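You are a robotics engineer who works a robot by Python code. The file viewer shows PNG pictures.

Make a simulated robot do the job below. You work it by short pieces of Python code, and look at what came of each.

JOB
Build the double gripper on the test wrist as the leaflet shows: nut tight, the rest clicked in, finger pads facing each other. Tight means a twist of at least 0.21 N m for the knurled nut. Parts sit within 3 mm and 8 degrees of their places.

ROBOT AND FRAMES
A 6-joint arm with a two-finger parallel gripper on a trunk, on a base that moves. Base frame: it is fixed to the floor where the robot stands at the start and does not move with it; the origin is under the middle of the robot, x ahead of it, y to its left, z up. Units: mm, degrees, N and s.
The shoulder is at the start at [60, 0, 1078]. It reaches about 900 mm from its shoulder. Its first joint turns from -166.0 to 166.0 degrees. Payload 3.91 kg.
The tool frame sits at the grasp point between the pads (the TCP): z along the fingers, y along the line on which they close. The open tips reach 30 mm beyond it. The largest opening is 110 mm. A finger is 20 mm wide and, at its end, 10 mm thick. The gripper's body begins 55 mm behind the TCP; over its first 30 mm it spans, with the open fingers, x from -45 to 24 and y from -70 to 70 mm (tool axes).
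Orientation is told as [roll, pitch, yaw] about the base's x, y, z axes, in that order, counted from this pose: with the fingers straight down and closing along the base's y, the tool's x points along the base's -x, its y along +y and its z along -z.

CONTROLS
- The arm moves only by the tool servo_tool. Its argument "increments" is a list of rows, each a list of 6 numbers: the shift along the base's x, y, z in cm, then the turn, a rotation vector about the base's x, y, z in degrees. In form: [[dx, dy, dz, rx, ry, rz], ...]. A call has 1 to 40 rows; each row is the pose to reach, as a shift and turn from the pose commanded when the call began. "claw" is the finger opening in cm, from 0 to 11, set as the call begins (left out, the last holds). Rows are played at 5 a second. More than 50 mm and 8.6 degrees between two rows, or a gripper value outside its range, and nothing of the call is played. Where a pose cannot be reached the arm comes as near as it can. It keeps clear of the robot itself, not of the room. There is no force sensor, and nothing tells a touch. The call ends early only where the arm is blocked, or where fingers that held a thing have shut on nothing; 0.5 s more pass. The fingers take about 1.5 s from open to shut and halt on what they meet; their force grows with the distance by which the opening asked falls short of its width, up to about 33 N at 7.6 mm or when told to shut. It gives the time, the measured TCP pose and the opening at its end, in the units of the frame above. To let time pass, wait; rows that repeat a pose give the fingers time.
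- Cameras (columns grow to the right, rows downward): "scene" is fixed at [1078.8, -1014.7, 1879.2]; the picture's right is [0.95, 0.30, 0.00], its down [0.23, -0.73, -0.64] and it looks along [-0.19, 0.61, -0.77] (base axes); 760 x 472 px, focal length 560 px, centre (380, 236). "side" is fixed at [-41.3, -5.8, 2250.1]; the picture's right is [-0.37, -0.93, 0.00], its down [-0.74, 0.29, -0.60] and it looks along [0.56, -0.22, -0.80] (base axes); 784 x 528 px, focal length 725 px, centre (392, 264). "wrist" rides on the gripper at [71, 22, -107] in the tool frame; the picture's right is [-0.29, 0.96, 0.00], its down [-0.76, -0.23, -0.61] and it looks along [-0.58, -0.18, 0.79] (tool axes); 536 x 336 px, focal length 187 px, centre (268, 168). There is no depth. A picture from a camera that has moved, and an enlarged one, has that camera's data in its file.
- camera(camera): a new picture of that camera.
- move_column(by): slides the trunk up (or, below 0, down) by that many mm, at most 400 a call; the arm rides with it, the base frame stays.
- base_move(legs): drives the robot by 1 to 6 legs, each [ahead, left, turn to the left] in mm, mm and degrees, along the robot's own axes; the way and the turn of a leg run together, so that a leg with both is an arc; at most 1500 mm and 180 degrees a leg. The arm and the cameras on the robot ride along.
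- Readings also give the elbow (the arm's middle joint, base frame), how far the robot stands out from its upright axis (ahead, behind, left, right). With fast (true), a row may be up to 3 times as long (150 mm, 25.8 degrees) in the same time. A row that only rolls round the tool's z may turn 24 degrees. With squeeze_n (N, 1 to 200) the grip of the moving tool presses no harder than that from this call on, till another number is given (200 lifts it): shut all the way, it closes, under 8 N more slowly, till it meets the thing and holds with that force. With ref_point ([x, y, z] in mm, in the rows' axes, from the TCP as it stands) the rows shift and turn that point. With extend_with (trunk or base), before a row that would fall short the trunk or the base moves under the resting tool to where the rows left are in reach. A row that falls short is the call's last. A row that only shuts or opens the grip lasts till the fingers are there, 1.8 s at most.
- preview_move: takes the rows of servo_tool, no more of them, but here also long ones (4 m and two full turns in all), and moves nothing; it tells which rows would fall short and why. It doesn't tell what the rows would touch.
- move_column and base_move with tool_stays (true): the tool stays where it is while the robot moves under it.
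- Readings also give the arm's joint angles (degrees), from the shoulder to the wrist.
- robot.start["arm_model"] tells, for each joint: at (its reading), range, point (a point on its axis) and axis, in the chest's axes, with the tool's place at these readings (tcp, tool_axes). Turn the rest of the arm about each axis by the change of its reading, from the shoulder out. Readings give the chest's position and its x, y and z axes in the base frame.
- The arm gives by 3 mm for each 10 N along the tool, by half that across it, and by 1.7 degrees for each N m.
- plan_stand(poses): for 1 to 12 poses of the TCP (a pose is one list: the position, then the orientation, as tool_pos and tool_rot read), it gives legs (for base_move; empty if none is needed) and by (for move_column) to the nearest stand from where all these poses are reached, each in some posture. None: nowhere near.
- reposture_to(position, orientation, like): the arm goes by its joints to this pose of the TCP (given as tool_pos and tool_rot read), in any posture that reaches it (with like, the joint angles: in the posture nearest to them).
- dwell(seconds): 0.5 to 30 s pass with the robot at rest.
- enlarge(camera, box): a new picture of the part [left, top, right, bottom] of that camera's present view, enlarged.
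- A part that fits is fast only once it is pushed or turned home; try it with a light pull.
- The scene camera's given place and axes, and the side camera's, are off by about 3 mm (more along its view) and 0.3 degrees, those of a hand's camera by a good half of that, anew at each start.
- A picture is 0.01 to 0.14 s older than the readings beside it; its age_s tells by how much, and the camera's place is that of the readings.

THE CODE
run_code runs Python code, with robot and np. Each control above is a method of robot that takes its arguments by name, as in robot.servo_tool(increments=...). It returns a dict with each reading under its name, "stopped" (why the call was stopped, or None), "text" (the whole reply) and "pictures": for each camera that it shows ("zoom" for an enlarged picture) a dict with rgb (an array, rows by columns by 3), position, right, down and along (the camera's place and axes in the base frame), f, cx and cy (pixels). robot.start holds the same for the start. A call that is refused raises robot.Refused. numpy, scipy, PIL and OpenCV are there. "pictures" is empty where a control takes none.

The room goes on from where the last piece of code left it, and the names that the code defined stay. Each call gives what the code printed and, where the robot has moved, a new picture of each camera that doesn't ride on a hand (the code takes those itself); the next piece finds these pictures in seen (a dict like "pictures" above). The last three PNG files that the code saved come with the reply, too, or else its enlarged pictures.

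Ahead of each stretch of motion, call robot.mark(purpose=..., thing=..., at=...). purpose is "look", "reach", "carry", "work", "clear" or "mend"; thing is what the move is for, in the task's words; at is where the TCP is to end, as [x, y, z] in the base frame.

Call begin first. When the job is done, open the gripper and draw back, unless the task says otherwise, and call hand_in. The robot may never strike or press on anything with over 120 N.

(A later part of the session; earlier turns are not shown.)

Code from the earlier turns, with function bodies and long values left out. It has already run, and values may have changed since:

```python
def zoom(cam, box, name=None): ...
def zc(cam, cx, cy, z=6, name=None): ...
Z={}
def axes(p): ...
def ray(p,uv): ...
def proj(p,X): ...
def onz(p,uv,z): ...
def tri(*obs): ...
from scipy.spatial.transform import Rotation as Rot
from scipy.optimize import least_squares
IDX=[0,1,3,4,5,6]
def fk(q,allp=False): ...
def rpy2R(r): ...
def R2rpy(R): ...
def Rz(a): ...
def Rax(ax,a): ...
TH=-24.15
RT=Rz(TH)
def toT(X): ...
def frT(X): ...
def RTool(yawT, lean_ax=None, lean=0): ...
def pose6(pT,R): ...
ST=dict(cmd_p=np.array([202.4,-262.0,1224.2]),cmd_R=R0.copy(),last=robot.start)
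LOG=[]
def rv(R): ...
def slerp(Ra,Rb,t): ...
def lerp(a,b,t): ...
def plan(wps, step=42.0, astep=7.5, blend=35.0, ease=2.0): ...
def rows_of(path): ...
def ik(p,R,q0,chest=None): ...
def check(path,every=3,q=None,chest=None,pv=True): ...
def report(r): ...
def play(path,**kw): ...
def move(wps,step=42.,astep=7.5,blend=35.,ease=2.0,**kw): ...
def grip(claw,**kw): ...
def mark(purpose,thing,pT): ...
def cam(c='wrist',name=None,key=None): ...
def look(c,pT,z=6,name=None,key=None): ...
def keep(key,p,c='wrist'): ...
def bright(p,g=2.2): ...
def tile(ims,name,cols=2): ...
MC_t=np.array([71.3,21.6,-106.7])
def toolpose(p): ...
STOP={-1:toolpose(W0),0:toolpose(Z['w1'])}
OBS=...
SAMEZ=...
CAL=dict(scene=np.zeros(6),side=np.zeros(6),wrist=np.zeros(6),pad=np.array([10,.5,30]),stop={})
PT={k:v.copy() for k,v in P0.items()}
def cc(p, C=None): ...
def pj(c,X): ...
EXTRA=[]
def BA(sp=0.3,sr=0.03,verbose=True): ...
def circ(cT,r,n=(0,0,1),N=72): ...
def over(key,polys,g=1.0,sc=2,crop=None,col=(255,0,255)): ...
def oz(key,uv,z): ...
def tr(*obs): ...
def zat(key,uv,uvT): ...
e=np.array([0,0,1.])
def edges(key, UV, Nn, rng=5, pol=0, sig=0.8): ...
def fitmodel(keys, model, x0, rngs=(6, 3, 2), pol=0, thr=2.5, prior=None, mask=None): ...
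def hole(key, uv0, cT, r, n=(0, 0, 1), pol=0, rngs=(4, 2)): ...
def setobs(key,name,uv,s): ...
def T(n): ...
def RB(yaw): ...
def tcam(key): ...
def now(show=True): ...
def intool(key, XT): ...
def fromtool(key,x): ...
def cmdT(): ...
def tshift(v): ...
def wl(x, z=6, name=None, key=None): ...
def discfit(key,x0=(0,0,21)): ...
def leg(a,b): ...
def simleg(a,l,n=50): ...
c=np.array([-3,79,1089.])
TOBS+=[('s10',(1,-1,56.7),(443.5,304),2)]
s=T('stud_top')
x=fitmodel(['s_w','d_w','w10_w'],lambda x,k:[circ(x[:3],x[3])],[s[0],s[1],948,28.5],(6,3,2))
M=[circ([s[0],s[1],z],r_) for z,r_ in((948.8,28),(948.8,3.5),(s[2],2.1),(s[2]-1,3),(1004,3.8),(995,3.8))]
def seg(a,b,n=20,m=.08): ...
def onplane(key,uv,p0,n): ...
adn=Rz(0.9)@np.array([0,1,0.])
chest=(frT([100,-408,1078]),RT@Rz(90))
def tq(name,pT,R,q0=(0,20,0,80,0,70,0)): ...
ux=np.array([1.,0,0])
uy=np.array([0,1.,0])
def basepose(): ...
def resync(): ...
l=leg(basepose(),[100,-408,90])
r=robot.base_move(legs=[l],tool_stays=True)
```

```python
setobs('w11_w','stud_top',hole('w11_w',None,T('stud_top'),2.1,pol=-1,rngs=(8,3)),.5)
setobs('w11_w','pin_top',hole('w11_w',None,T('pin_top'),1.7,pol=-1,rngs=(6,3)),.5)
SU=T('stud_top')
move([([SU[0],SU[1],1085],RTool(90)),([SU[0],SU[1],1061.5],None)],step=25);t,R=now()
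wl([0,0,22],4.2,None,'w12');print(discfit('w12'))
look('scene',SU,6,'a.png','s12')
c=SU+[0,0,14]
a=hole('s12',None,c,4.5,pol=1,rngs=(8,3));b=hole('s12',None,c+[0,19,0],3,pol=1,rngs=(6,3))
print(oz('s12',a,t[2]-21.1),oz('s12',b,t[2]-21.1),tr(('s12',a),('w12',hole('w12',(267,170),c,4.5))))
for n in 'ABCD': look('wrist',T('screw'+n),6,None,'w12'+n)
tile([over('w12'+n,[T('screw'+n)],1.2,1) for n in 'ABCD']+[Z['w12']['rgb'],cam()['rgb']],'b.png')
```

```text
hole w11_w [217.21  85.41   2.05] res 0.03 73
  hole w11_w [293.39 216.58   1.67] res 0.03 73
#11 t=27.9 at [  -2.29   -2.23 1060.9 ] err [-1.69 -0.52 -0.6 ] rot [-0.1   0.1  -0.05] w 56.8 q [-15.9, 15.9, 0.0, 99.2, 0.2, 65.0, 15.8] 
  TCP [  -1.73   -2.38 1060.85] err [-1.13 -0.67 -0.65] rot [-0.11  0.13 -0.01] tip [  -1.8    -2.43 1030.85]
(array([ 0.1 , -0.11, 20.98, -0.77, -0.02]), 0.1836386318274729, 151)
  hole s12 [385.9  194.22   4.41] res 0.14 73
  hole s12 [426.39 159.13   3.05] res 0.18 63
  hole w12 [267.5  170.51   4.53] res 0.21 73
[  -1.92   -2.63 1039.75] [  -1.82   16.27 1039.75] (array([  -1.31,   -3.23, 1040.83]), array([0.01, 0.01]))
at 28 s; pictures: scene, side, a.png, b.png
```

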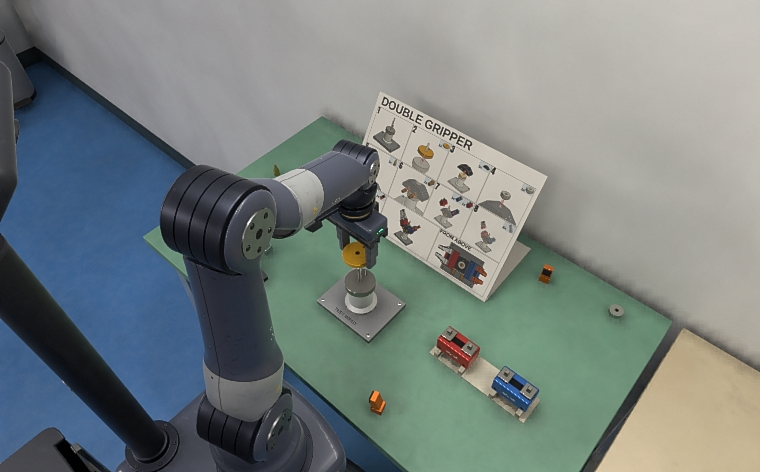

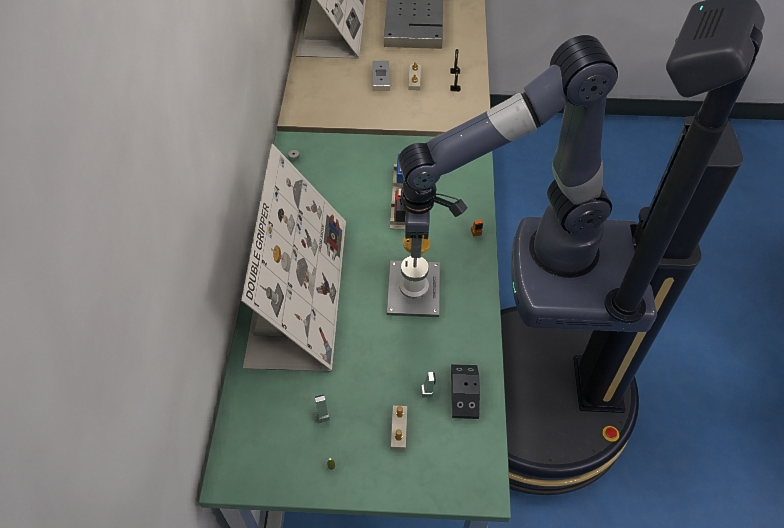

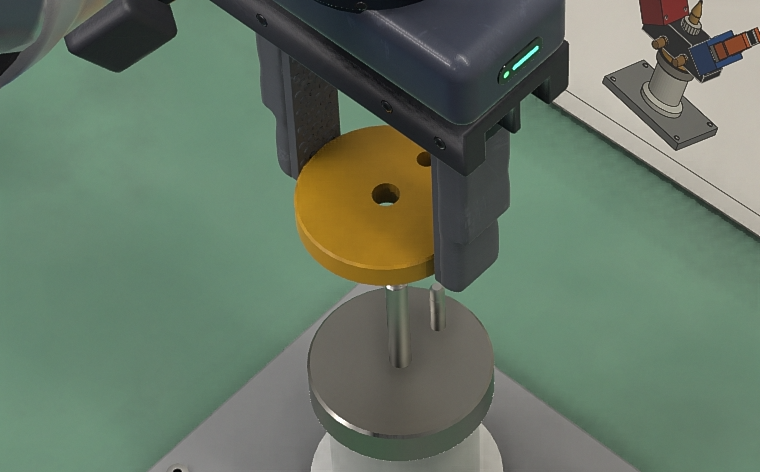

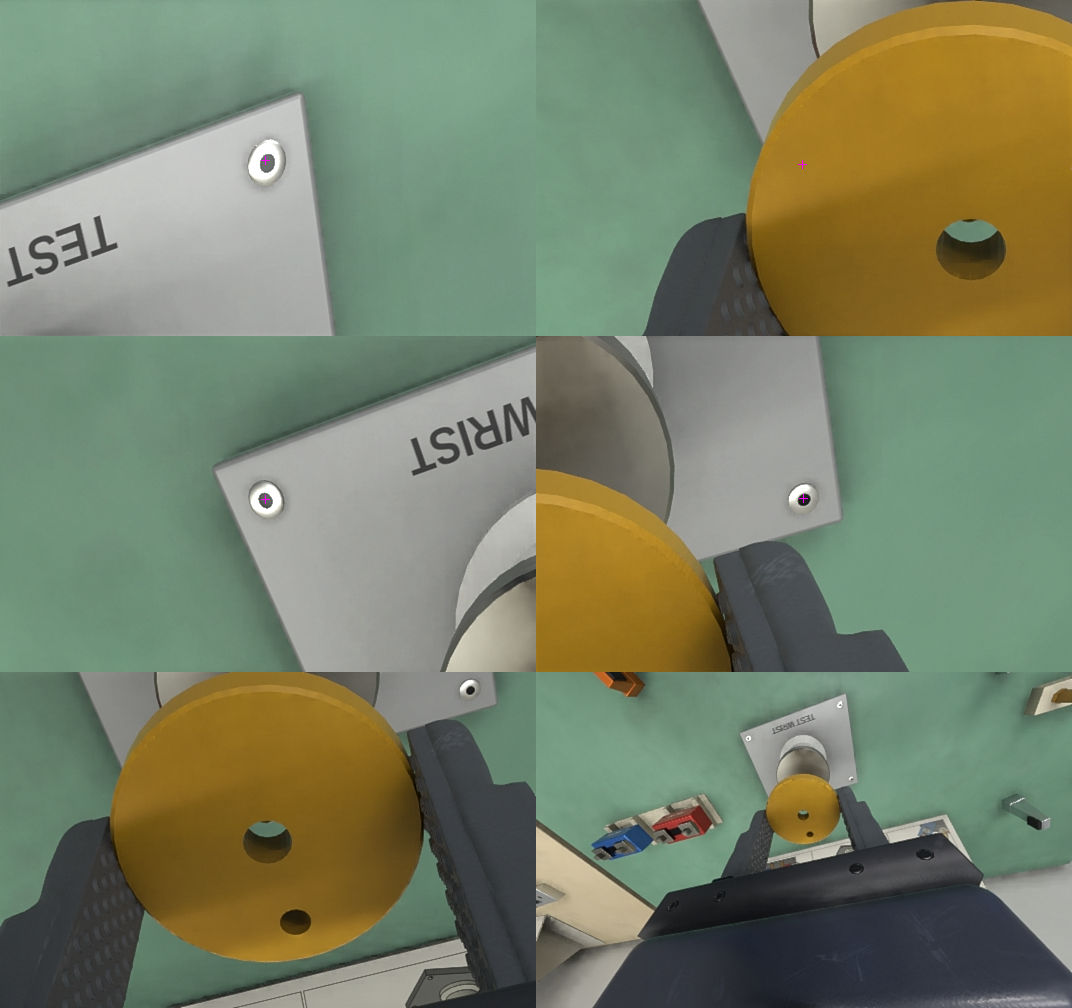

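```python
import io,contextlib
def quiet(f,*a,**k):
    with contextlib.redirect_stdout(io.StringIO()): return f(*a,**k)
def hole2(key,uv0,cT,r,n=(0,0,1),pol=0,rngs=(4,2)):
    c=cc(Z[key]);d=(frT(cT)-c['position'])@c['R'][:,2]
    if uv0 is None: uv0=pj(c,frT(cT))
    def cen(x): return toT(c['position']+c['R']@np.array([(x[0]-c['cx'])/c['f'],(x[1]-c['cy'])/c['f'],1])*d)
    return fitmodel([key],lambda x,k:[circ(cen(x),x[2],n)],[uv0[0],uv0[1],r],rngs,pol,prior=np.array([50,50,5.]))
for o in list(OBS):
    if o[1].startswith('screw'):
        x,er,m=hole2(o[0],o[2],T(o[1]),1.5,pol=1,rngs=(2.5,1.5));print(o[:3],x,round(er,2),m);setobs(o[0],o[1],tuple(x[:2]),.4)
LM={'screw'+n:(1.5,(0,0,1),1) for n in 'ABCD'}
def stopmean(s):
    r=LOG[s]['r'] if s>=0 else robot.start;t,R=STOP[s]
    Rm=slerp(R,rpy2R(r['tool_rot']),.5)
    return np.r_[(np.array(r['tool_pos'])+Rm@MC_t-(t+R@MC_t))/2,rv(Rm@R.T)]
def loc(names=None,show=True):
    # the hand's pose from readings and from landmarks in the hand camera
    s=len(LOG)-1;now(False);m0=stopmean(s);CAL['stop'][s]=m0.copy();Wp=Z['W%d'%s];ob=[]
    for n in (names or LM):
        r_,nn,pol=LM[n];c=cc(Wp);uv=pj(c,PT[n])
        if (PT[n]-c['position'])@c['R'][:,2]<20 or not(6<uv[0]<530 and 6<uv[1]<330): continue
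        k='L%d_%s'%(s,n);keep(k,zc('wrist',float(uv[0]),float(uv[1]),6))
        x,er,m=hole2(k,None,T(n),r_,nn,pol,(5,3,1.5));Z[k].pop('_f',None)
        if m>=72 and er<.3 and abs(x[2]/r_-1)<.15: ob.append((k,n,tuple(x[:2])));setobs(k,n,tuple(x[:2]),.4)
    def f(y):
        CAL['stop'][s]=y
        return np.concatenate([(y-m0)/([.35]*3+[.04]*3)]+[(pj(cc(Z[k]),PT[n])-uv)/.5 for k,n,uv in ob])
    so=least_squares(f,m0,loss='soft_l1',f_scale=2);CAL['stop'][s]=so.x
    t,R=handpose(s)
    if show: print('  LOC',[o[1] for o in ob],'cost %.1f'%(2*so.cost),'TCP',t,'err',t-cmdT(),'rot',rv(R@(RT.T@ST['cmd_R']).T))
    return t,R
def handpose(s):
    t,R=STOP[s];y=CAL['stop'].get(s,stopmean(s));Rn=Rot.from_rotvec(np.radians(y[3:])).as_matrix()@R
    return toT(t+R@MC_t+y[:3]-Rn@MC_t),RT.T@Rn
t,R=loc()
d=SU-(t+R@np.array([0.05,-0.12,31]));d[2]=0;print(d)
p=cmdT()+d
move([(p-1.5*e,None),([p[0],p[1],1006.5],None)],step=8,blend=1,ease=3);t,R=loc()
wl([0,0,22],4.2,'a.png','w13');print(discfit('w13'));look('scene',[0,0,975],6,'b.png','s13');
```

```text
('s_w', 'screwA', (157, 257)) [157.04 256.72   1.56] 0.01 76
('d_w', 'screwA', (519.5, 447)) [519.58 447.21   1.51] 0.02 76
('s_w', 'screwB', (619, 280.5)) [618.85 280.78   1.55] 0.0 76
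('d_w', 'screwB', (271, 162)) [270.98 162.49   1.49] 0.02 76
('s_w', 'screwC', (428.5, 468)) [429.13 469.24   1.57] 0.03 45
('d_w', 'screwC', (523.5, 172)) [523.5  172.18   1.47] 0.01 76
('d_w', 'screwD', (255, 436)) [255.14 436.48   1.5 ] 0.04 76
('w4_w', 'screwB', (500, 108)) [498.91 110.12   1.54] 0.13 76
('w10_w', 'screwB', (187, 286)) [187.54 286.41   1.47] 0.0 76
('w10_w', 'screwD', (499, 188)) [498.99 188.39   1.49] 0.02 76
  LOC ['screwA', 'screwC', 'screwD'] cost 10.6 TCP [  -1.24   -2.87 1060.53] err [-0.64 -1.16 -0.97] rot [-0.13  0.1   0.03]
[0.58 1.28 0.  ]
#12 t=30.1 at [  -0.88   -1.71 1006.  ] err [-0.86 -1.29 -0.5 ] rot [-0.1   0.1  -0.05] w 56.8 q [-15.7, 21.4, 0.0, 103.5, 0.2, 55.3, 15.6] 
  LOC ['screwA', 'screwC', 'screwD'] cost 10.0 TCP [  -0.19   -1.83 1005.4 ] err [-0.16 -1.41 -1.1 ] rot [-0.17  0.1   0.05]
(array([ 0.16, -0.07, 20.96,  0.01, -0.09]), 0.26152447082782104, 143)
at 30 s; pictures: scene, side, a.png, b.png
```

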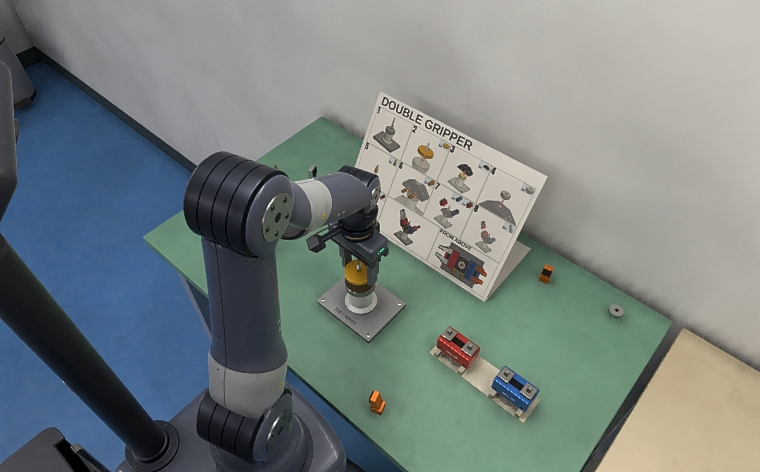

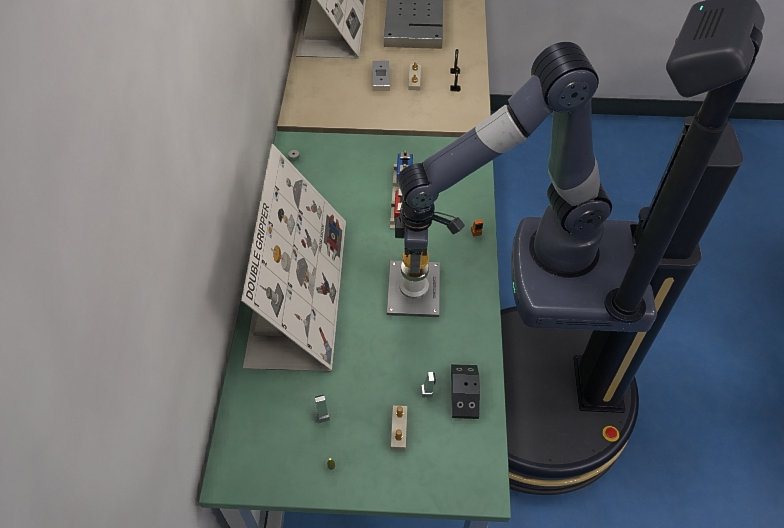

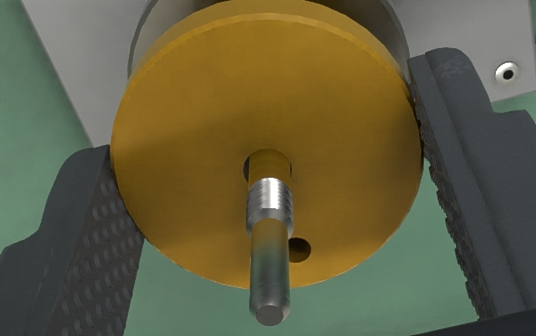

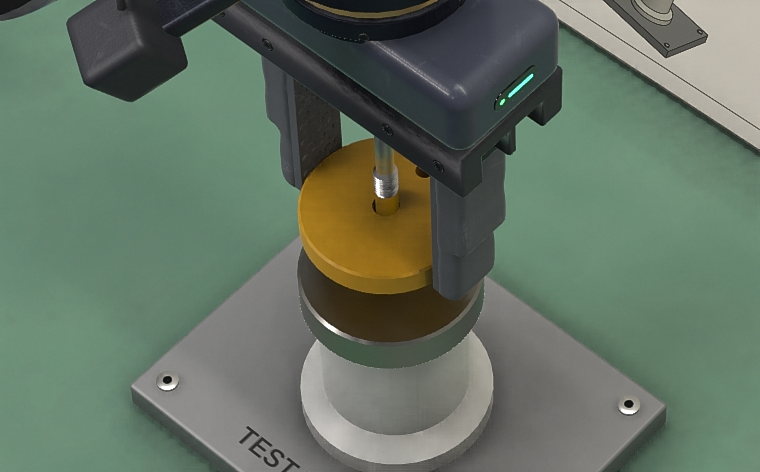

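```python
setobs('w13','stud_top',hole('w13',(269.5,315),T('stud_top'),2.1,rngs=(3,1.5)),1)
p=cmdT()+[-.3,0,0]
move([([p[0],p[1],979.5],None)],step=6,ease=2);t,R=loc()
wl([0,0,22],4.2,'a.png','w14');x=discfit('w14');print(x,t+R@x[0][:3]);look('scene',[0,0,975],6,'b.png','s14');
```

```text
hole w13 [269.61 315.83   1.97] res 0.12 68
#13 t=31.7 at [ -2.04  -0.59 979.4 ] err [-1.72 -0.16 -0.1 ] rot [-0.1   0.   -0.05] w 56.8 q [-15.7, 24.4, 0.0, 105.1, 0.1, 50.7, 15.6] 
  LOC ['screwA', 'screwC', 'screwD'] cost 19.3 TCP [ -0.14  -1.54 979.52] err [ 0.18 -1.12  0.02] rot [-0.1  -0.08  0.03]
(array([ 0.2 , -0.07, 20.89, -0.02, -0.05]), 0.26351755617450684, 128) [ -0.04  -1.77 958.63]
at 32 s; pictures: scene, side, a.png, b.png
```

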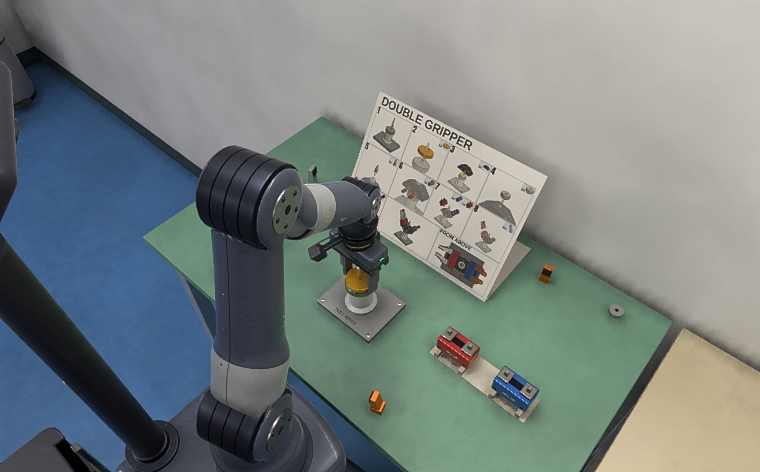

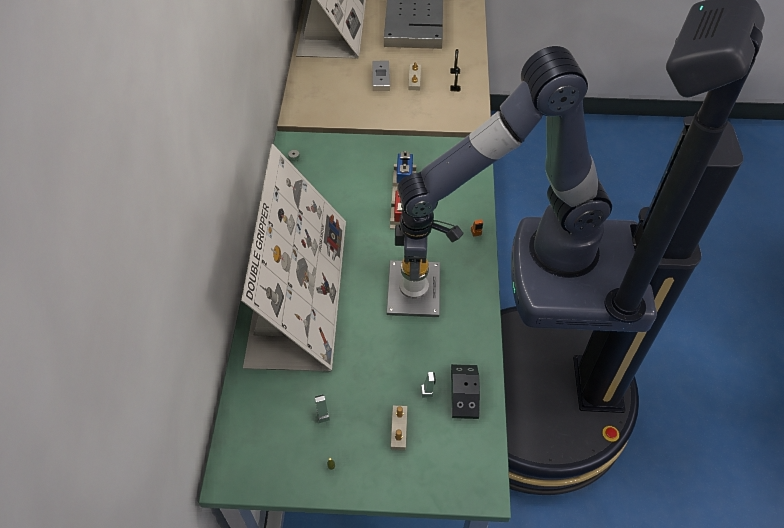

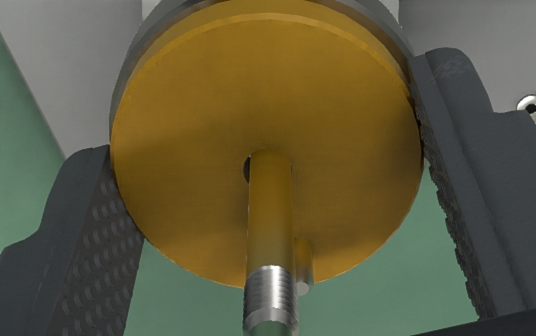

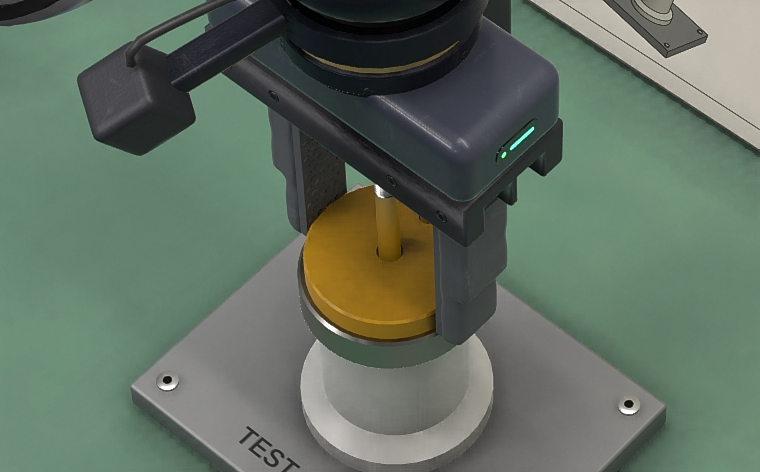

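```python
mark('clear','yellow disc',[0,-1,1075])
grip(7.2)
A=T('ad_c');d=T('ad_c')-T('ad_p');ya=np.degrees(np.arctan2(d[1],d[0]))-90;d=T('ad_h1')+T('ad_h2')-T('ad_h3')-T('ad_h4');yb=np.degrees(np.arctan2(d[1],d[0]));print(ya,yb)
BIAS=np.array([-0.4,-1.2,-0.8])
mark('reach','black adapter',[A[0],A[1],900])
p=cmdT()
path=plan([([p[0],p[1],1055],None),([p[0]-20,p[1]-10,1095],None),([A[0],A[1],1030]-BIAS,RTool(yb+5)),([A[0],A[1],950]-BIAS,RTool(yb))],blend=45);check(path,4)
play(path);t,R=loc()
cam('wrist','a.png');look('wrist',A,2.4,'b.png','w15');look('scene',[0,0,975],6,'c.png','s15');look('side',[0,0,975],6,None,'d15');
print(fitmodel(['s15','d15'],lambda x,k:[circ(x-1*e,29.05)],[SU[0],SU[1],958.7],(3,2)))
```

```text
#14 t=32.2 at [ -2.1   -0.94 978.9 ] err [-1.78 -0.52 -0.6 ] rot [-0.1   0.   -0.05] w 71.8 q [-15.8, 24.4, 0.0, 105.2, 0.1, 50.6, 15.6] 
0.8482002562602844 1.0049933730625829
0 [ -0.  -0. 993.] [-16.  23. 104.   0.  53.  16.] 
4 [ -48.  -23. 1087.] [-24.  13.  97.   0.  69.  34.] 
8 [-130.  -58. 1066.] [-38.  17.  97.   0.  66.  76.] 
12 [-211.  -94. 1044.] [-50.  23.  93.  -0.  64. 117.] 
16 [-260. -116.  964.] [-57.  34.  93.  -0.  53. 145.] 
17 [-260. -116.  951.] [-57.  36.  94.  -0.  51. 146.] 
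every row is in reach
#15 t=36.8 at [-261.23 -115.7   952.1 ] err [-1.12  0.14  1.3 ] rot [ 0.1  -0.1  -0.15] w 71.8 q [-56.9, 35.3, 0.0, 93.5, -0.1, 51.1, 146.2] 
  LOC [] cost 0.0 TCP [-260.36 -115.61  952.53] err [-0.25  0.23  1.73] rot [ 0.08 -0.16 -0.17]
(array([  0.15,  -2.21, 959.73]), 0.220707738233178, 146)
at 37 s; pictures: scene, side, a.png, b.png, c.png
```

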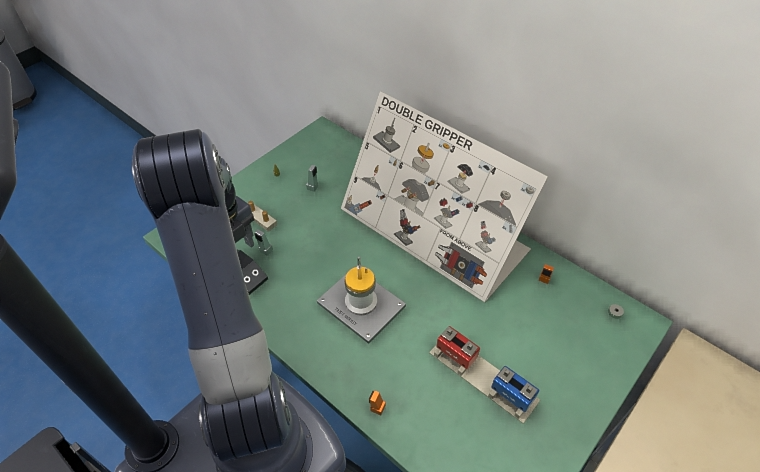

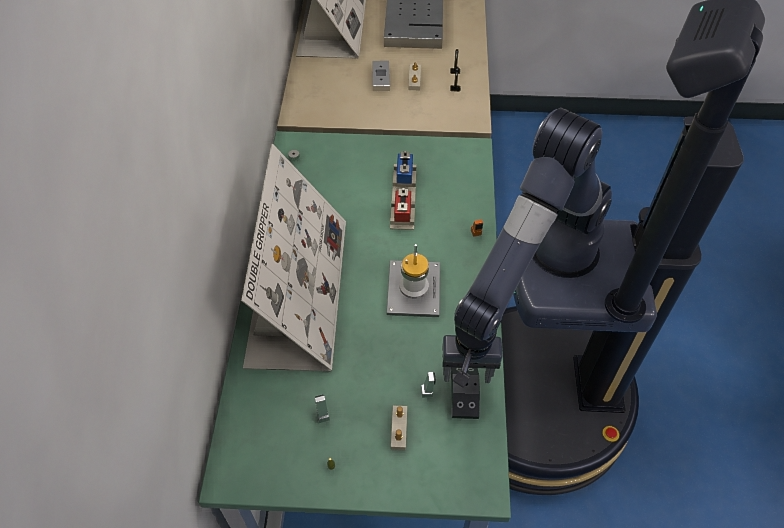

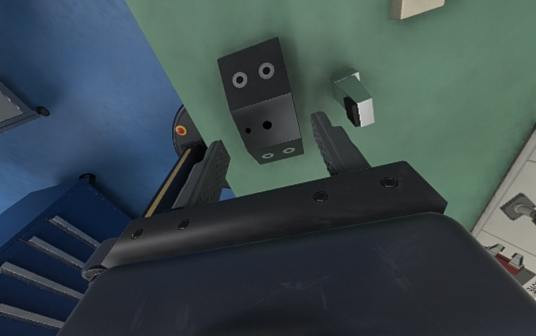

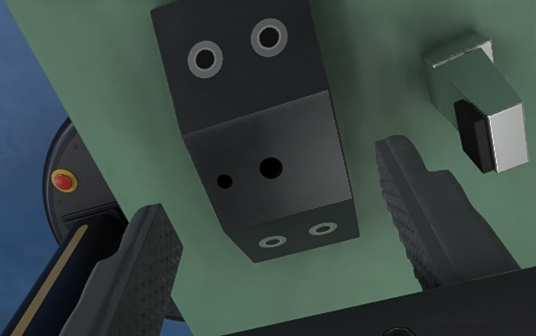

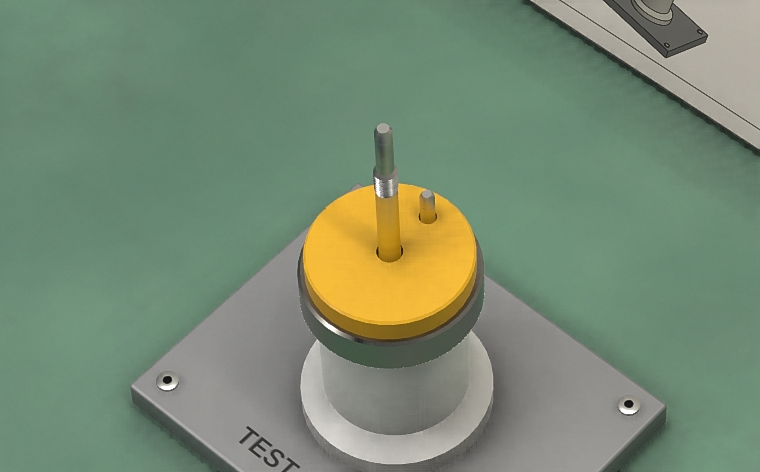

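```python
def nface(sg,yaw=0): return Rz(yaw)@Rax(uy,sg*35)@e
look('wrist',(T('ad_h3')+T('ad_h4'))/2,6,None,'w15a');look('wrist',A+[20,0,0],6,None,'w15b');look('wrist',[-264,-40,905],5,None,'w15_g1')
CAL['stop'][15]=stopmean(15)
for n,sg,ks in(('ad_h1',1,['s_ad','d_ad','w15b']),('ad_h2',1,['s_ad','d_ad','w15b']),('ad_h3',-1,['s_ad','d_ad','w15a','w0_ad']),('ad_h4',-1,['s_ad','d_ad','w15a','w0_ad'])):
    for k in ks: setobs(k,n,hole(k,None,T(n),6,nface(sg,1),-1,(6,3,1.5) if k[:3]=='w15' else (2,1.2)),.4)
setobs('w15b','ad_c',hole('w15b',None,T('ad_c'),4.5,e,1,(7,3,1.5)),.4);setobs('w15b','ad_p',hole('w15b',None,T('ad_p'),3,e,1,(7,3,1.5)),.4)
setobs('s15','stud_top',hole('s15',(384,129),T('stud_top'),2.1,e,0,(1.5,1)),.7)
import inspect
def BA(sp=0.35,sr=0.04,verbose=True):
    from scipy.sparse import lil_matrix
    names=sorted({o[1] for o in OBS});stops=sorted({Z[o[0]]['stop'] for o in OBS if Z[o[0]]['cam']=='wrist'})
    for n in names:
        if n not in PT: PT[n]=tri(*[(cc(Z[o[0]]),o[2]) for o in OBS if o[1]==n])[0]
    ns=len(stops);M0=np.array([stopmean(s) for s in stops]);ALL=OBS+TOBS
    ci=np.array([['scene','side','wrist'].index(Z[o[0]]['cam']) for o in ALL])
    si=np.array([stops.index(Z[o[0]]['stop']) if Z[o[0]]['cam']=='wrist' else ns for o in ALL])
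    R_=np.array([axes(Z[o[0]]) for o in ALL]);P_=np.array([Z[o[0]]['position'] for o in ALL]);F=np.array([Z[o[0]]['f'] for o in ALL])[:,None]
    U=np.array([np.array(o[2])-[Z[o[0]]['cx'],Z[o[0]]['cy']] for o in ALL]);SG=np.array([o[3] for o in ALL])[:,None];pi=[names.index(o[1]) for o in OBS]
    ts=[stops.index(Z[o[0]]['stop']) for o in TOBS];tt=np.array([STOP[Z[o[0]]['stop']][0] for o in TOBS]);tR=np.array([STOP[Z[o[0]]['stop']][1] for o in TOBS]);tk=np.array([o[1] for o in TOBS],float)
    def un(x):
        C=dict(scene=x[:6],side=x[6:12],wrist=x[12:18],pad=x[18:21],stop={s:x[21+6*i:27+6*i] for i,s in enumerate(stops)})
        return C,dict(zip(names,x[21+6*ns:].reshape(-1,3)))
    def f(x):
        C,P=un(x);D=x[:18].reshape(3,6);E=np.r_[x[21:21+6*ns].reshape(-1,6),np.zeros((1,6))];pad=x[18:21]
        RD=Rot.from_rotvec(np.radians(D[:,3:])).as_matrix();RE=Rot.from_rotvec(np.radians(E[:,3:])).as_matrix()
        pos=P_+np.einsum('nij,nj->ni',R_,D[ci,:3])+E[si,:3];R=RE[si]@R_@RD[ci]
        xt=np.c_[tk[:,0]*pad[0],tk[:,1]*(tk[:,2]/2+pad[1]),np.full(len(tk),pad[2])]
        X=np.r_[x[21+6*ns:].reshape(-1,3)[pi],tt+tR@MC_t+E[ts,:3]+np.einsum('nij,nj->ni',RE[ts]@tR,xt-MC_t)]
        c=np.einsum('ni,nij->nj',X-pos,R);r=[((F*c[:,:2]/c[:,2:]-U)/SG).ravel()]
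        for g in SAMEZ:
            z=np.array([P[n][2] for n in g]);r.append((z-z.mean())/.1)
        for ex in EXTRA: r.append(np.atleast_1d(ex(P)))
        r+=[D[0]/[3,3,6,.3,.3,.3],D[1]/[3,3,6,.3,.3,.3],D[2]/[1.7,1.7,3,.17,.17,.17],(pad-[10,.5,30])/[.4,.5,.3],((E[:ns]-M0)/([sp]*3+[sr]*3)).ravel()]
        return np.concatenate(r)
    x0=np.r_[CAL['scene'],CAL['side'],CAL['wrist'],CAL['pad'],np.concatenate([CAL['stop'].get(s,np.zeros(6)) for s in stops]),np.concatenate([PT[n] for n in names])]
    s=least_squares(f,x0,loss='soft_l1',f_scale=2.,x_scale='jac',max_nfev=40);C,P=un(s.x);st=dict(CAL['stop']);st.update(C['stop']);CAL.update(C);CAL['stop']=st;PT.update(P)
    sd=np.sqrt(np.diag(np.linalg.inv(s.jac.T@s.jac)));Cs,Ps=un(sd)
    print('cost',2*s.cost,'dof',len(s.fun)-len(s.x))
    for k in('scene','side','wrist','pad'): print(k,C[k],'+-',Cs[k])
    print('stop rms',np.sqrt(np.mean((s.x[21:21+6*ns].reshape(-1,6)-M0)**2,0)))
    for n in names:
        if verbose is True or (verbose and n in verbose): print(n,toT(P[n]),'+-',Ps[n])
    for i,o in enumerate(ALL):
        if np.abs(s.fun[2*i:2*i+2]).max()>2.5: print('  res',o[:2],s.fun[2*i:2*i+2]*o[3])
setobs('w4_w','screwB',(498.9,110.1),1)
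BA(verbose=['stud_top','pin_top','ad_c','ad_p','ad_h1','ad_h2','ad_h3','ad_h4','screwA','screwB','screwC','screwD','disc_c'])
t,R=handpose(15);A=T('ad_c');err=t-cmdT();print(err)
move([(np.r_[A[:2],900]-err,None)],step=20);t,R=loc()
look('wrist',A+[-10,0,0],2.2,'a.png','w16');
```

```text
hole s_ad [412.42 341.24   6.51] res 0.04 73
  hole d_ad [520.23  67.63   6.49] res 0.04 73
  hole w15b [370.99 211.36   6.52] res 0.04 73
  hole s_ad [362.08 382.38   6.51] res 0.06 73
  hole d_ad [588.19  69.63   6.49] res 0.03 73
  hole w15b [245.13 243.7    6.52] res 0.02 73
  hole s_ad [265.49 226.19   6.43] res 0.04 73
  hole d_ad [525.71 280.37   6.47] res 0.05 73
  hole w15a [348.15 140.81   5.38] res 0.55 41
  hole w0_ad [175.96 188.21   6.56] res 0.03 73
  hole s_ad [215.22 265.16   6.44] res 0.05 73
  hole d_ad [595.92 282.56   6.48] res 0.09 73
  hole w15a [188.67 196.7    5.34] res 0.56 41
  hole w0_ad [131.67 184.76   6.56] res 0.08 73
  hole w15b [241.38  59.73   4.47] res 0.01 73
  hole w15b [125.36  93.04   3.08] res 0.05 73
  hole s15 [383.11 128.35   2.02] res 0.07 73
cost 125.70640414735098 dof 139
scene [-1.43  1.17  0.56 -0.19 -0.12  0.28] +- [1.02 1.17 1.02 0.05 0.05 0.05]
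side [-0.93  1.22  0.14 -0.02 -0.04 -0.1 ] +- [1.58 1.39 1.08 0.05 0.06 0.04]
wrist [ 0.74  0.43  0.6  -0.12 -0.14  0.18] +- [0.17 0.25 0.53 0.05 0.05 0.04]
pad [ 9.74  0.95 29.99] +- [0.1  0.17 0.3 ]
stop rms [0.31 0.2  0.13 0.02 0.01 0.09]
ad_c [-260.66 -116.27  898.25] +- [0.3  0.24 0.55]
ad_h1 [-219.82 -103.83  885.29] +- [0.3  0.25 0.54]
ad_h2 [-219.52 -127.8   885.27] +- [0.31 0.26 0.54]
ad_h3 [-302.09 -105.68  885.33] +- [0.29 0.24 0.54]
ad_h4 [-301.7  -129.66  885.36] +- [0.31 0.25 0.54]
ad_p [-260.44 -135.26  898.23] +- [0.31 0.25 0.55]
disc_c [-342.25  304.78  868.96] +- [0.27 0.25 0.62]
pin_top [ -0.74  17.78 971.47] +- [0.26 0.25 0.58]
screwA [-65.72 -51.2  872.97] +- [0.28 0.25 0.54]
screwB [ 64.26  48.73 872.96] +- [0.3  0.3  0.54]
screwC [ 64.27 -51.31 872.95] +- [0.31 0.3  0.54]
screwD [-65.65  48.74 872.95] +- [0.26 0.26 0.54]
stud_top [  -0.76   -1.25 1026.15] +- [0.26 0.24 0.55]
  res ('s_ad', 'ad_h3') [-1.26  0.41]
  res ('d_ad', 'ad_h3') [1.31 0.07]
  res ('s_ad', 'ad_h4') [-1.24  0.44]
  res ('d_ad', 'ad_h4') [ 1.3 -0. ]
[-0.55 -0.25  1.57]
#16 t=38.2 at [-259.77 -117.24  899.1 ] err [ 0.34 -1.23  0.67] rot [ 0.1  -0.2  -0.15] w 71.8 q [-56.9, 41.6, 0.0, 95.2, -0.2, 43.3, 146.2] 
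  LOC [] cost 0.0 TCP [-259.93 -117.29  899.77] err [ 0.18 -1.28  1.34] rot [ 0.12 -0.23 -0.22]
at 38 s; pictures: scene, side, a.png
```

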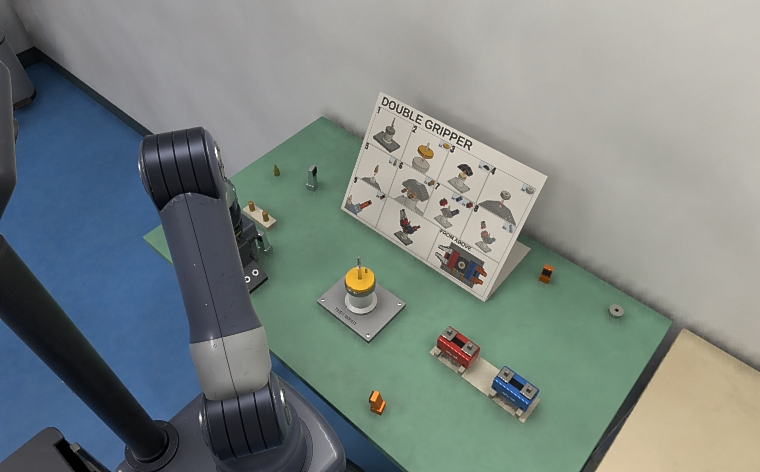

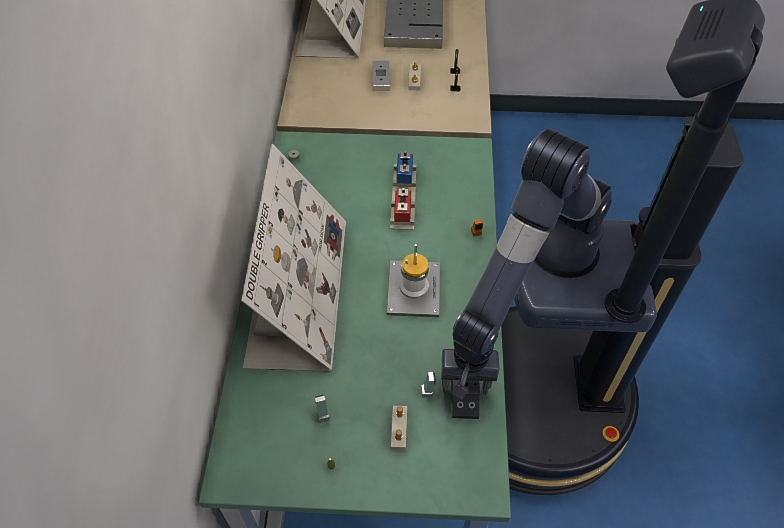

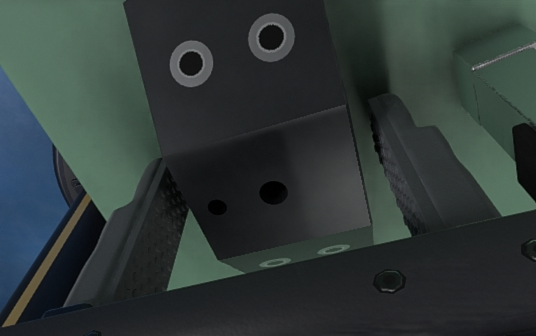

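```python
look('wrist',(T('ad_h3')+T('ad_h4'))/2,5,None,'w16a');look('wrist',A+[0,-8,0],5,None,'w16b')
for k in('w15a','w16a'):
    for n in('ad_h3','ad_h4'): setobs(k,n,hole(k,None,T(n),6.5,nface(-1,1),-1,(9,4,1.5)),.4)
setobs('w16b','ad_c',hole('w16b',None,T('ad_c'),4.5,e,1,(9,3,1.5)),.4);setobs('w16b','ad_p',hole('w16b',None,T('ad_p'),3.08,e,1,(9,3,1.5)),.4)
BA(sr=.06,verbose=['stud_top','pin_top','ad_c','ad_p','ad_h1','ad_h2','ad_h3','ad_h4'])
d=T('ad_h1')+T('ad_h2')-T('ad_h3')-T('ad_h4');yb=np.degrees(np.arctan2(d[1],d[0]));A=T('ad_c')
for n in('ad_p','ad_h1','ad_h2','ad_h3','ad_h4'): print(n,(T(n)-A)@Rz(yb))
def fitpose(keys,polys,t0,R0_,rngs=(8,3,1.5),prior=(5,5,5,3,3,3),thr=2.5,mask=None,show=True):
    def m(x,k):
        R=Rot.from_rotvec(np.radians(x[3:])).as_matrix()@R0_
        return [t0+x[:3]+P@R.T for P in (polys(k) if callable(polys) else polys)]
    x,er,n=fitmodel(keys,m,np.zeros(6),rngs,prior=np.array(prior,float),thr=thr,mask=mask)
    if show: print('  fit',x,'res %.2f'%er,n)
    return t0+x[:3],Rot.from_rotvec(np.radians(x[3:])).as_matrix()@R0_
def rel(h,o): return (o[0]-h[0])@h[1],h[1].T@o[1]
def app(h,o): return h[0]+h[1]@o[0],h[1]@o[1]
def put(polys,o): return [o[0]+np.atleast_2d(P)@o[1].T for P in polys]
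ADM=[circ([0,0,0],4.47),circ([0,19,0],3.08)]+[circ([sg*41.1,y,-12.95],6.52,nface(sg)) for sg in(-1,1) for y in(-12,12)]
h=handpose(16);print(rel(h,(A,Rz(yb+180))))
move([(cmdT()+np.r_[(A-h[0])[:2],0],None)],claw=6.2)
grip(0,squeeze_n=200)
mark('carry','black adapter',[-1,-1,1000])
move([(cmdT()+15*e,None)],step=15);h=loc()
wl([41,0,15],4.5,None,'w17a');wl([-10,-5,2],4.5,None,'w17b')
o=fitpose(['w17a','w17b'],ADM,A+15*e,Rz(yb+180),(16,6,3,1.5));ADH=rel(h,o);print(ADH[0],rv(o[1]@Rz(180).T))
tile([over(k,put(ADM,o),1.5,1) for k in('w17a','w17b')],'a.png')
```

```text
hole w15a [356.93 139.83   6.49] res 0.03 73
  hole w15a [196.99 194.46   6.5 ] res 0.02 73
  hole w16a [356.42 129.16   6.52] res 0.23 73
  hole w16a [174.59 188.55   6.52] res 0.01 73
  hole w16b [314.88 152.43   4.49] res 0.03 73
  hole w16b [187.12 185.16   3.08] res 0.05 73
cost 46.69714170689725 dof 147
scene [-1.38  1.54  0.81 -0.18 -0.12  0.29] +- [1.   1.16 0.94 0.05 0.04 0.04]
side [-1.49  1.26  0.42 -0.02 -0.02 -0.1 ] +- [1.57 1.34 1.   0.05 0.06 0.04]
wrist [ 0.65  0.46  0.82 -0.1  -0.1   0.12] +- [0.18 0.26 0.5  0.05 0.05 0.05]
pad [ 9.74  0.87 29.98] +- [0.1  0.16 0.3 ]
stop rms [0.31 0.18 0.14 0.03 0.03 0.03]
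ad_c [-260.74 -116.45  898.31] +- [0.27 0.21 0.53]
ad_h1 [-219.87 -103.83  885.1 ] +- [0.28 0.22 0.53]
ad_h2 [-219.5  -127.81  885.11] +- [0.28 0.23 0.53]
ad_h3 [-302.02 -105.1   885.1 ] +- [0.27 0.21 0.53]
ad_h4 [-301.65 -129.1   885.11] +- [0.28 0.22 0.53]
ad_p [-260.45 -135.43  898.31] +- [0.28 0.23 0.53]
pin_top [ -0.74  17.79 971.34] +- [0.26 0.23 0.57]
stud_top [  -0.72   -1.21 1026.01] +- [0.25 0.22 0.53]
ad_p [ -0.01 -18.98   0.  ]
ad_h1 [ 41.06  11.98 -13.21]
ad_h2 [ 41.06 -12.   -13.2 ]
ad_h3 [-41.1   11.99 -13.21]
ad_h4 [-41.11 -12.01 -13.2 ]
(array([0.96, 0.59, 1.22]), array([[ 1., -0., -0.],
       [-0., -1.,  0.],
       [-0., -0., -1.]]))
#17 t=39.2 at [-258.21 -116.32  900.9 ] err [ 2.86 -0.89  2.47] rot [ 0.   -0.2  -0.15] w 61.7 q [-56.8, 41.7, 0.0, 94.9, -0.2, 43.6, 146.1] 
#18 t=40.3 at [-258.18 -116.64  901.1 ] err [ 2.9  -1.2   2.67] rot [ 0.   -0.1  -0.15] w 56.0 q [-56.8, 41.6, 0.0, 95.0, -0.1, 43.4, 146.0] 
#19 t=41.2 at [-260.65 -115.77  913.2 ] err [ 0.43 -0.34 -0.23] rot [-0.1  -0.1  -0.16] w 56.0 q [-56.8, 39.8, 0.0, 94.7, 0.0, 45.6, 146.0] 
  LOC [] cost 0.0 TCP [-259.99 -116.3   913.82] err [ 1.08 -0.87  0.39] rot [-0.09 -0.17 -0.15]
  fit [ 0.03  0.12 -0.99 -0.12  0.16 -0.05] res 0.22 444
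[ 0.72 -0.01  1.5 ] [-0.12  0.16  0.84]
at 41 s; pictures: scene, side, a.png
```

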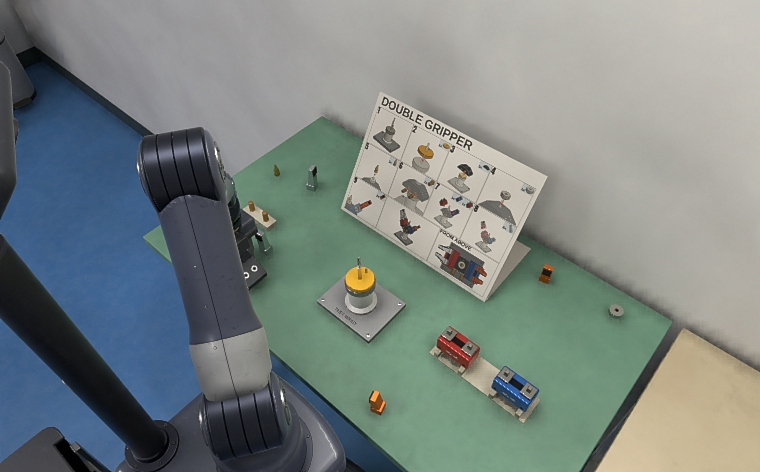

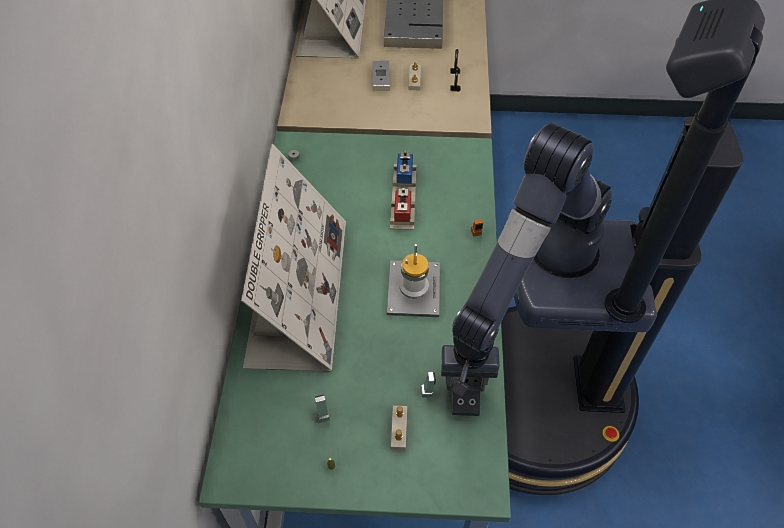

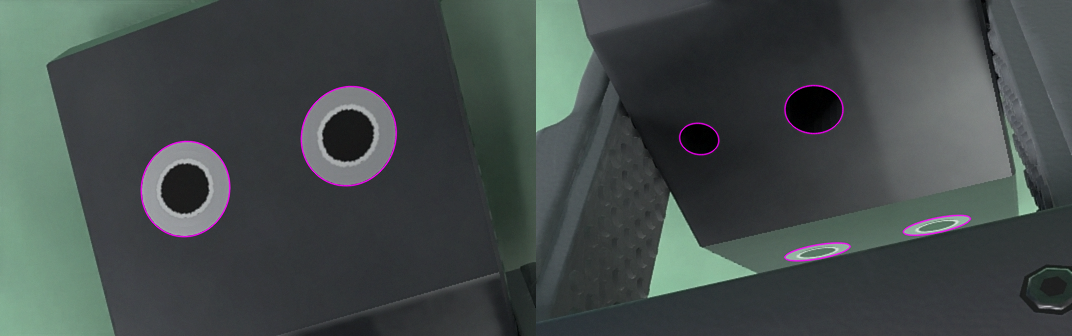

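```python
ADM=[circ([0,0,0],4.48),circ([0,19,0],3.08)]+[circ([sg*41.08,y,-13.2],6.51,nface(sg)) for sg in(-1,1) for y in(-12,12)]
o=fitpose(['w17a','w17b'],ADM,o[0],o[1],(3,1.5));ADH=rel(h,o);print(ADH[0],rv(ADH[1]@np.diag([1,-1,-1])))
def handfor(o,inh):
    R=o[1]@inh[1].T;return o[0]-R@inh[0],R
SU=T('stud_top')
t,R=handfor((SU+[0,0,39+5],np.eye(3)),ADH);p=cmdT()
path=plan([([p[0],p[1],1020],None),([-130,-60,1090],RTool(91)),(t+25*e,RT@R),(t,None)],blend=40,astep=8.3);check(path,5)
play(path);h=loc()
wl([41,0,15],4.5,None,'w18a');wl([-10,-5,2],4.5,None,'w18b');look('scene',SU,6,'a.png','s18');look('side',SU,6,'b.png','d18');cam('wrist','c.png')
o=app(h,ADH);o=fitpose(['w18a','w18b'],ADM,o[0],o[1]);print(o[0],rv(o[1]),'bottom',o[0]-39*o[1][:,2]-SU)
o2=fitpose(['s18','d18'],lambda k:ADM[4:] if k[0]=='s' else ADM[2:4],o[0],o[1],(3,1.5),prior=(3,3,3,.02,.02,.02));print(o2[0])
```

```text
fit [-0.01 -0.01  0.04 -0.01 -0.22  0.04] res 0.03 444
[ 0.73 -0.02  1.45] [ 0.04  0.1  -0.03]
0 [-261. -115.  927.] [-57.  38.  94.   0.  47. 146.] 
5 [-224. -100. 1040.] [-52.  24.  93.   0.  63. 115.] 
10 [-164.  -74. 1072.] [-43.  17.  95.   0.  68.  66.] 
15 [-104.  -48. 1091.] [-34.  14.  96.   0.  70.  15.] 
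20 [ -45.  -21. 1094.] [-23.  13.  96.   0.  71. -37.] 
25 [  -1.   -1. 1071.] [-16.  15.  98.   0.  67. -74.] 
every row is in reach
#20 t=46.8 at [   0.61   -1.37 1068.8 ] err [ 2.06 -0.13 -2.66] rot [-0.16 -0.   -0.12] w 56.0 q [-15.7, 15.4, 0.0, 98.2, 0.2, 66.5, -74.2] 
  LOC ['screwB', 'screwC'] cost 6.1 TCP [  -0.59   -1.22 1069.1 ] err [ 0.86  0.01 -2.36] rot [-0.2   0.02 -0.14]
  fit [-0.07 -0.02  0.01  0.01 -0.01 -0.01] res 0.03 444
[   0.07   -1.22 1067.66] [-0.19  0.01 -0.15] bottom [ 0.78 -0.14  2.65]
  fit [ 0.06  0.24  0.2  -0.   -0.    0.11] res 0.02 298
[   0.13   -0.98 1067.86]
at 47 s; pictures: scene, side, a.png, b.png, c.png
```

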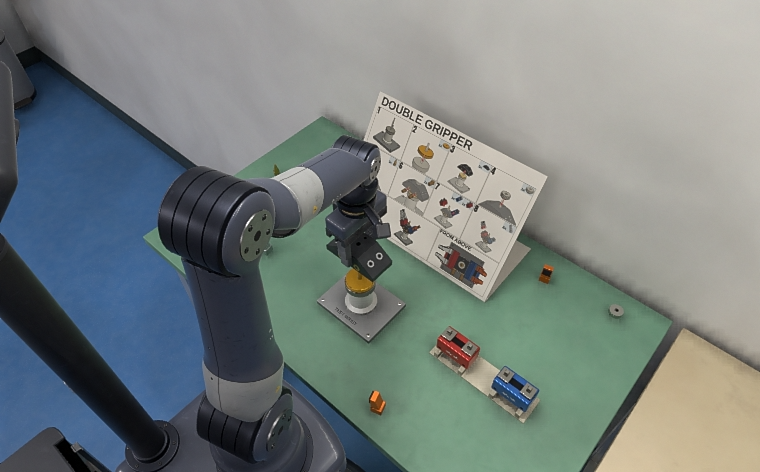

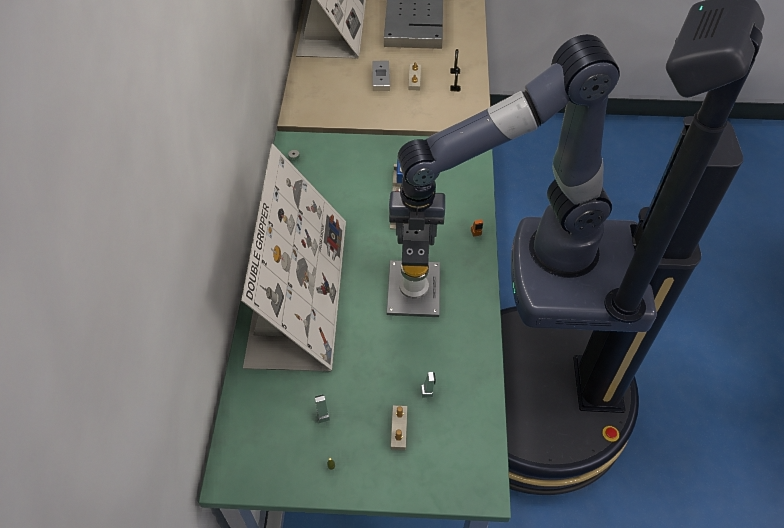

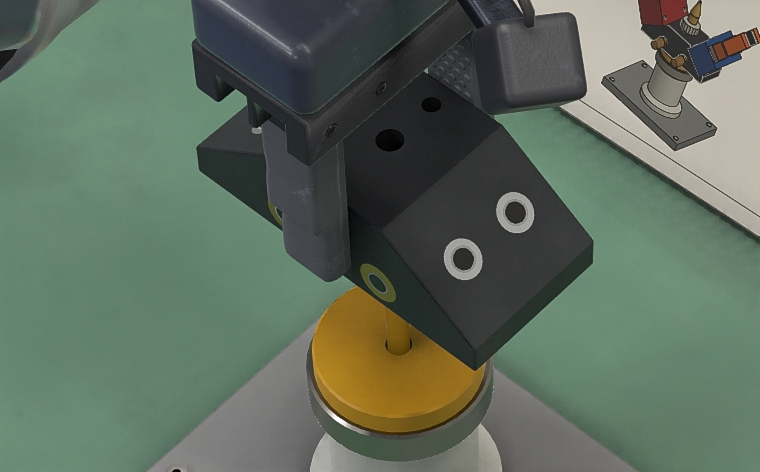

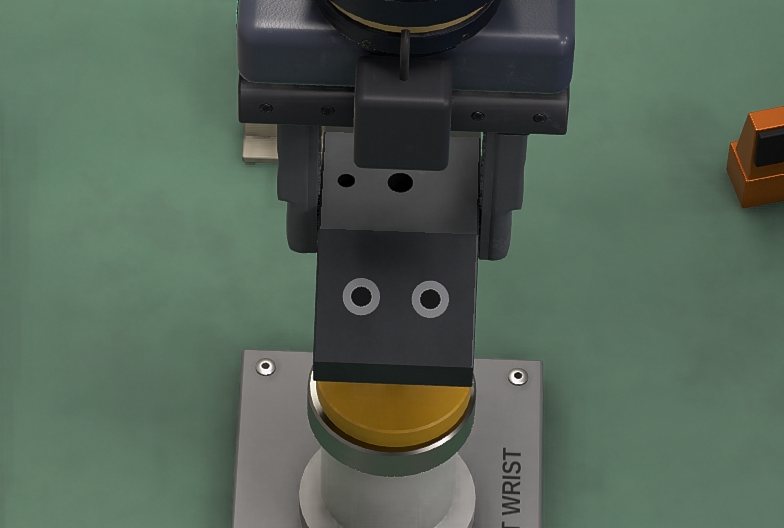

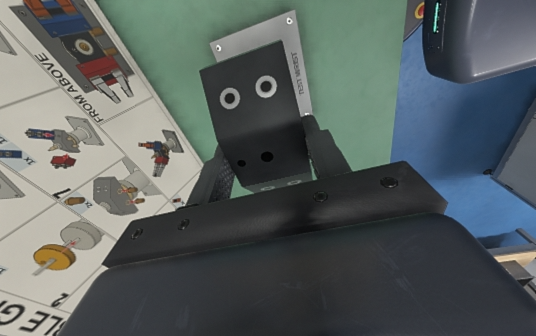

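```python
ADP={'c':([0,0,0],4.48,e,1),'p':([0,19,0],3.08,e,1),'rb':([41.08,12,-13.2],6.51,nface(1),-1),'rf':([41.08,-12,-13.2],6.51,nface(1),-1),'lb':([-41.08,12,-13.2],6.51,nface(-1),-1),'lf':([-41.08,-12,-13.2],6.51,nface(-1),-1)}
def addad(tag,o,spec):
    for k,ns in spec.items():
        for n in ns:
            c,r_,nn,pol=ADP[n];x,er,m=hole2(k,None,o[0]+o[1]@np.array(c,float),r_,o[1]@nn,pol,(3,1.5))
            if m>70 and er<.25: setobs(k,tag+n,tuple(x[:2]),.4)
            else: print('skip',k,n,x,er,m)
addad('h20',o,{'w18a':['rb','rf'],'w18b':['c','p','lb','lf'],'s18':['c','p','rb','rf'],'d18':['c','p','lb','lf']})
p=cmdT()+[-.8,0,0]
move([(p-.8*e,None),(p-54*e,Rz(.1)@ST['cmd_R'])],step=7,blend=.5,ease=3);h=loc()
look('scene',[0,0,990],6,'a.png','s19');look('side',[0,0,990],6,'b.png','d19')
o=app(h,ADH);print(o[0],rv(o[1]));o2=fitpose(['s19','d19'],lambda k:ADM[4:] if k[0]=='s' else ADM[2:4],o[0],o[1],(3,1.5),prior=(3,3,3,.02,.02,.02));print(o2[0])
```

```text
#21 t=49.6 at [  -1.6    -0.83 1016.8 ] err [ 0.65  0.41 -0.66] rot [-0.16 -0.   -0.32] w 56.0 q [-15.9, 20.2, 0.0, 102.7, 0.2, 57.3, -74.0] 
  LOC ['screwB', 'screwC'] cost 3.8 TCP [  -1.63   -1.69 1016.99] err [ 0.62 -0.45 -0.47] rot [-0.19  0.01 -0.26]
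[  -0.9    -1.67 1015.53] [-0.19  0.01 -0.16]
  fit [ 0.02  0.21  0.23 -0.   -0.    0.  ] res 0.01 298
[  -0.88   -1.46 1015.76]
at 50 s; pictures: scene, side, a.png, b.png
```

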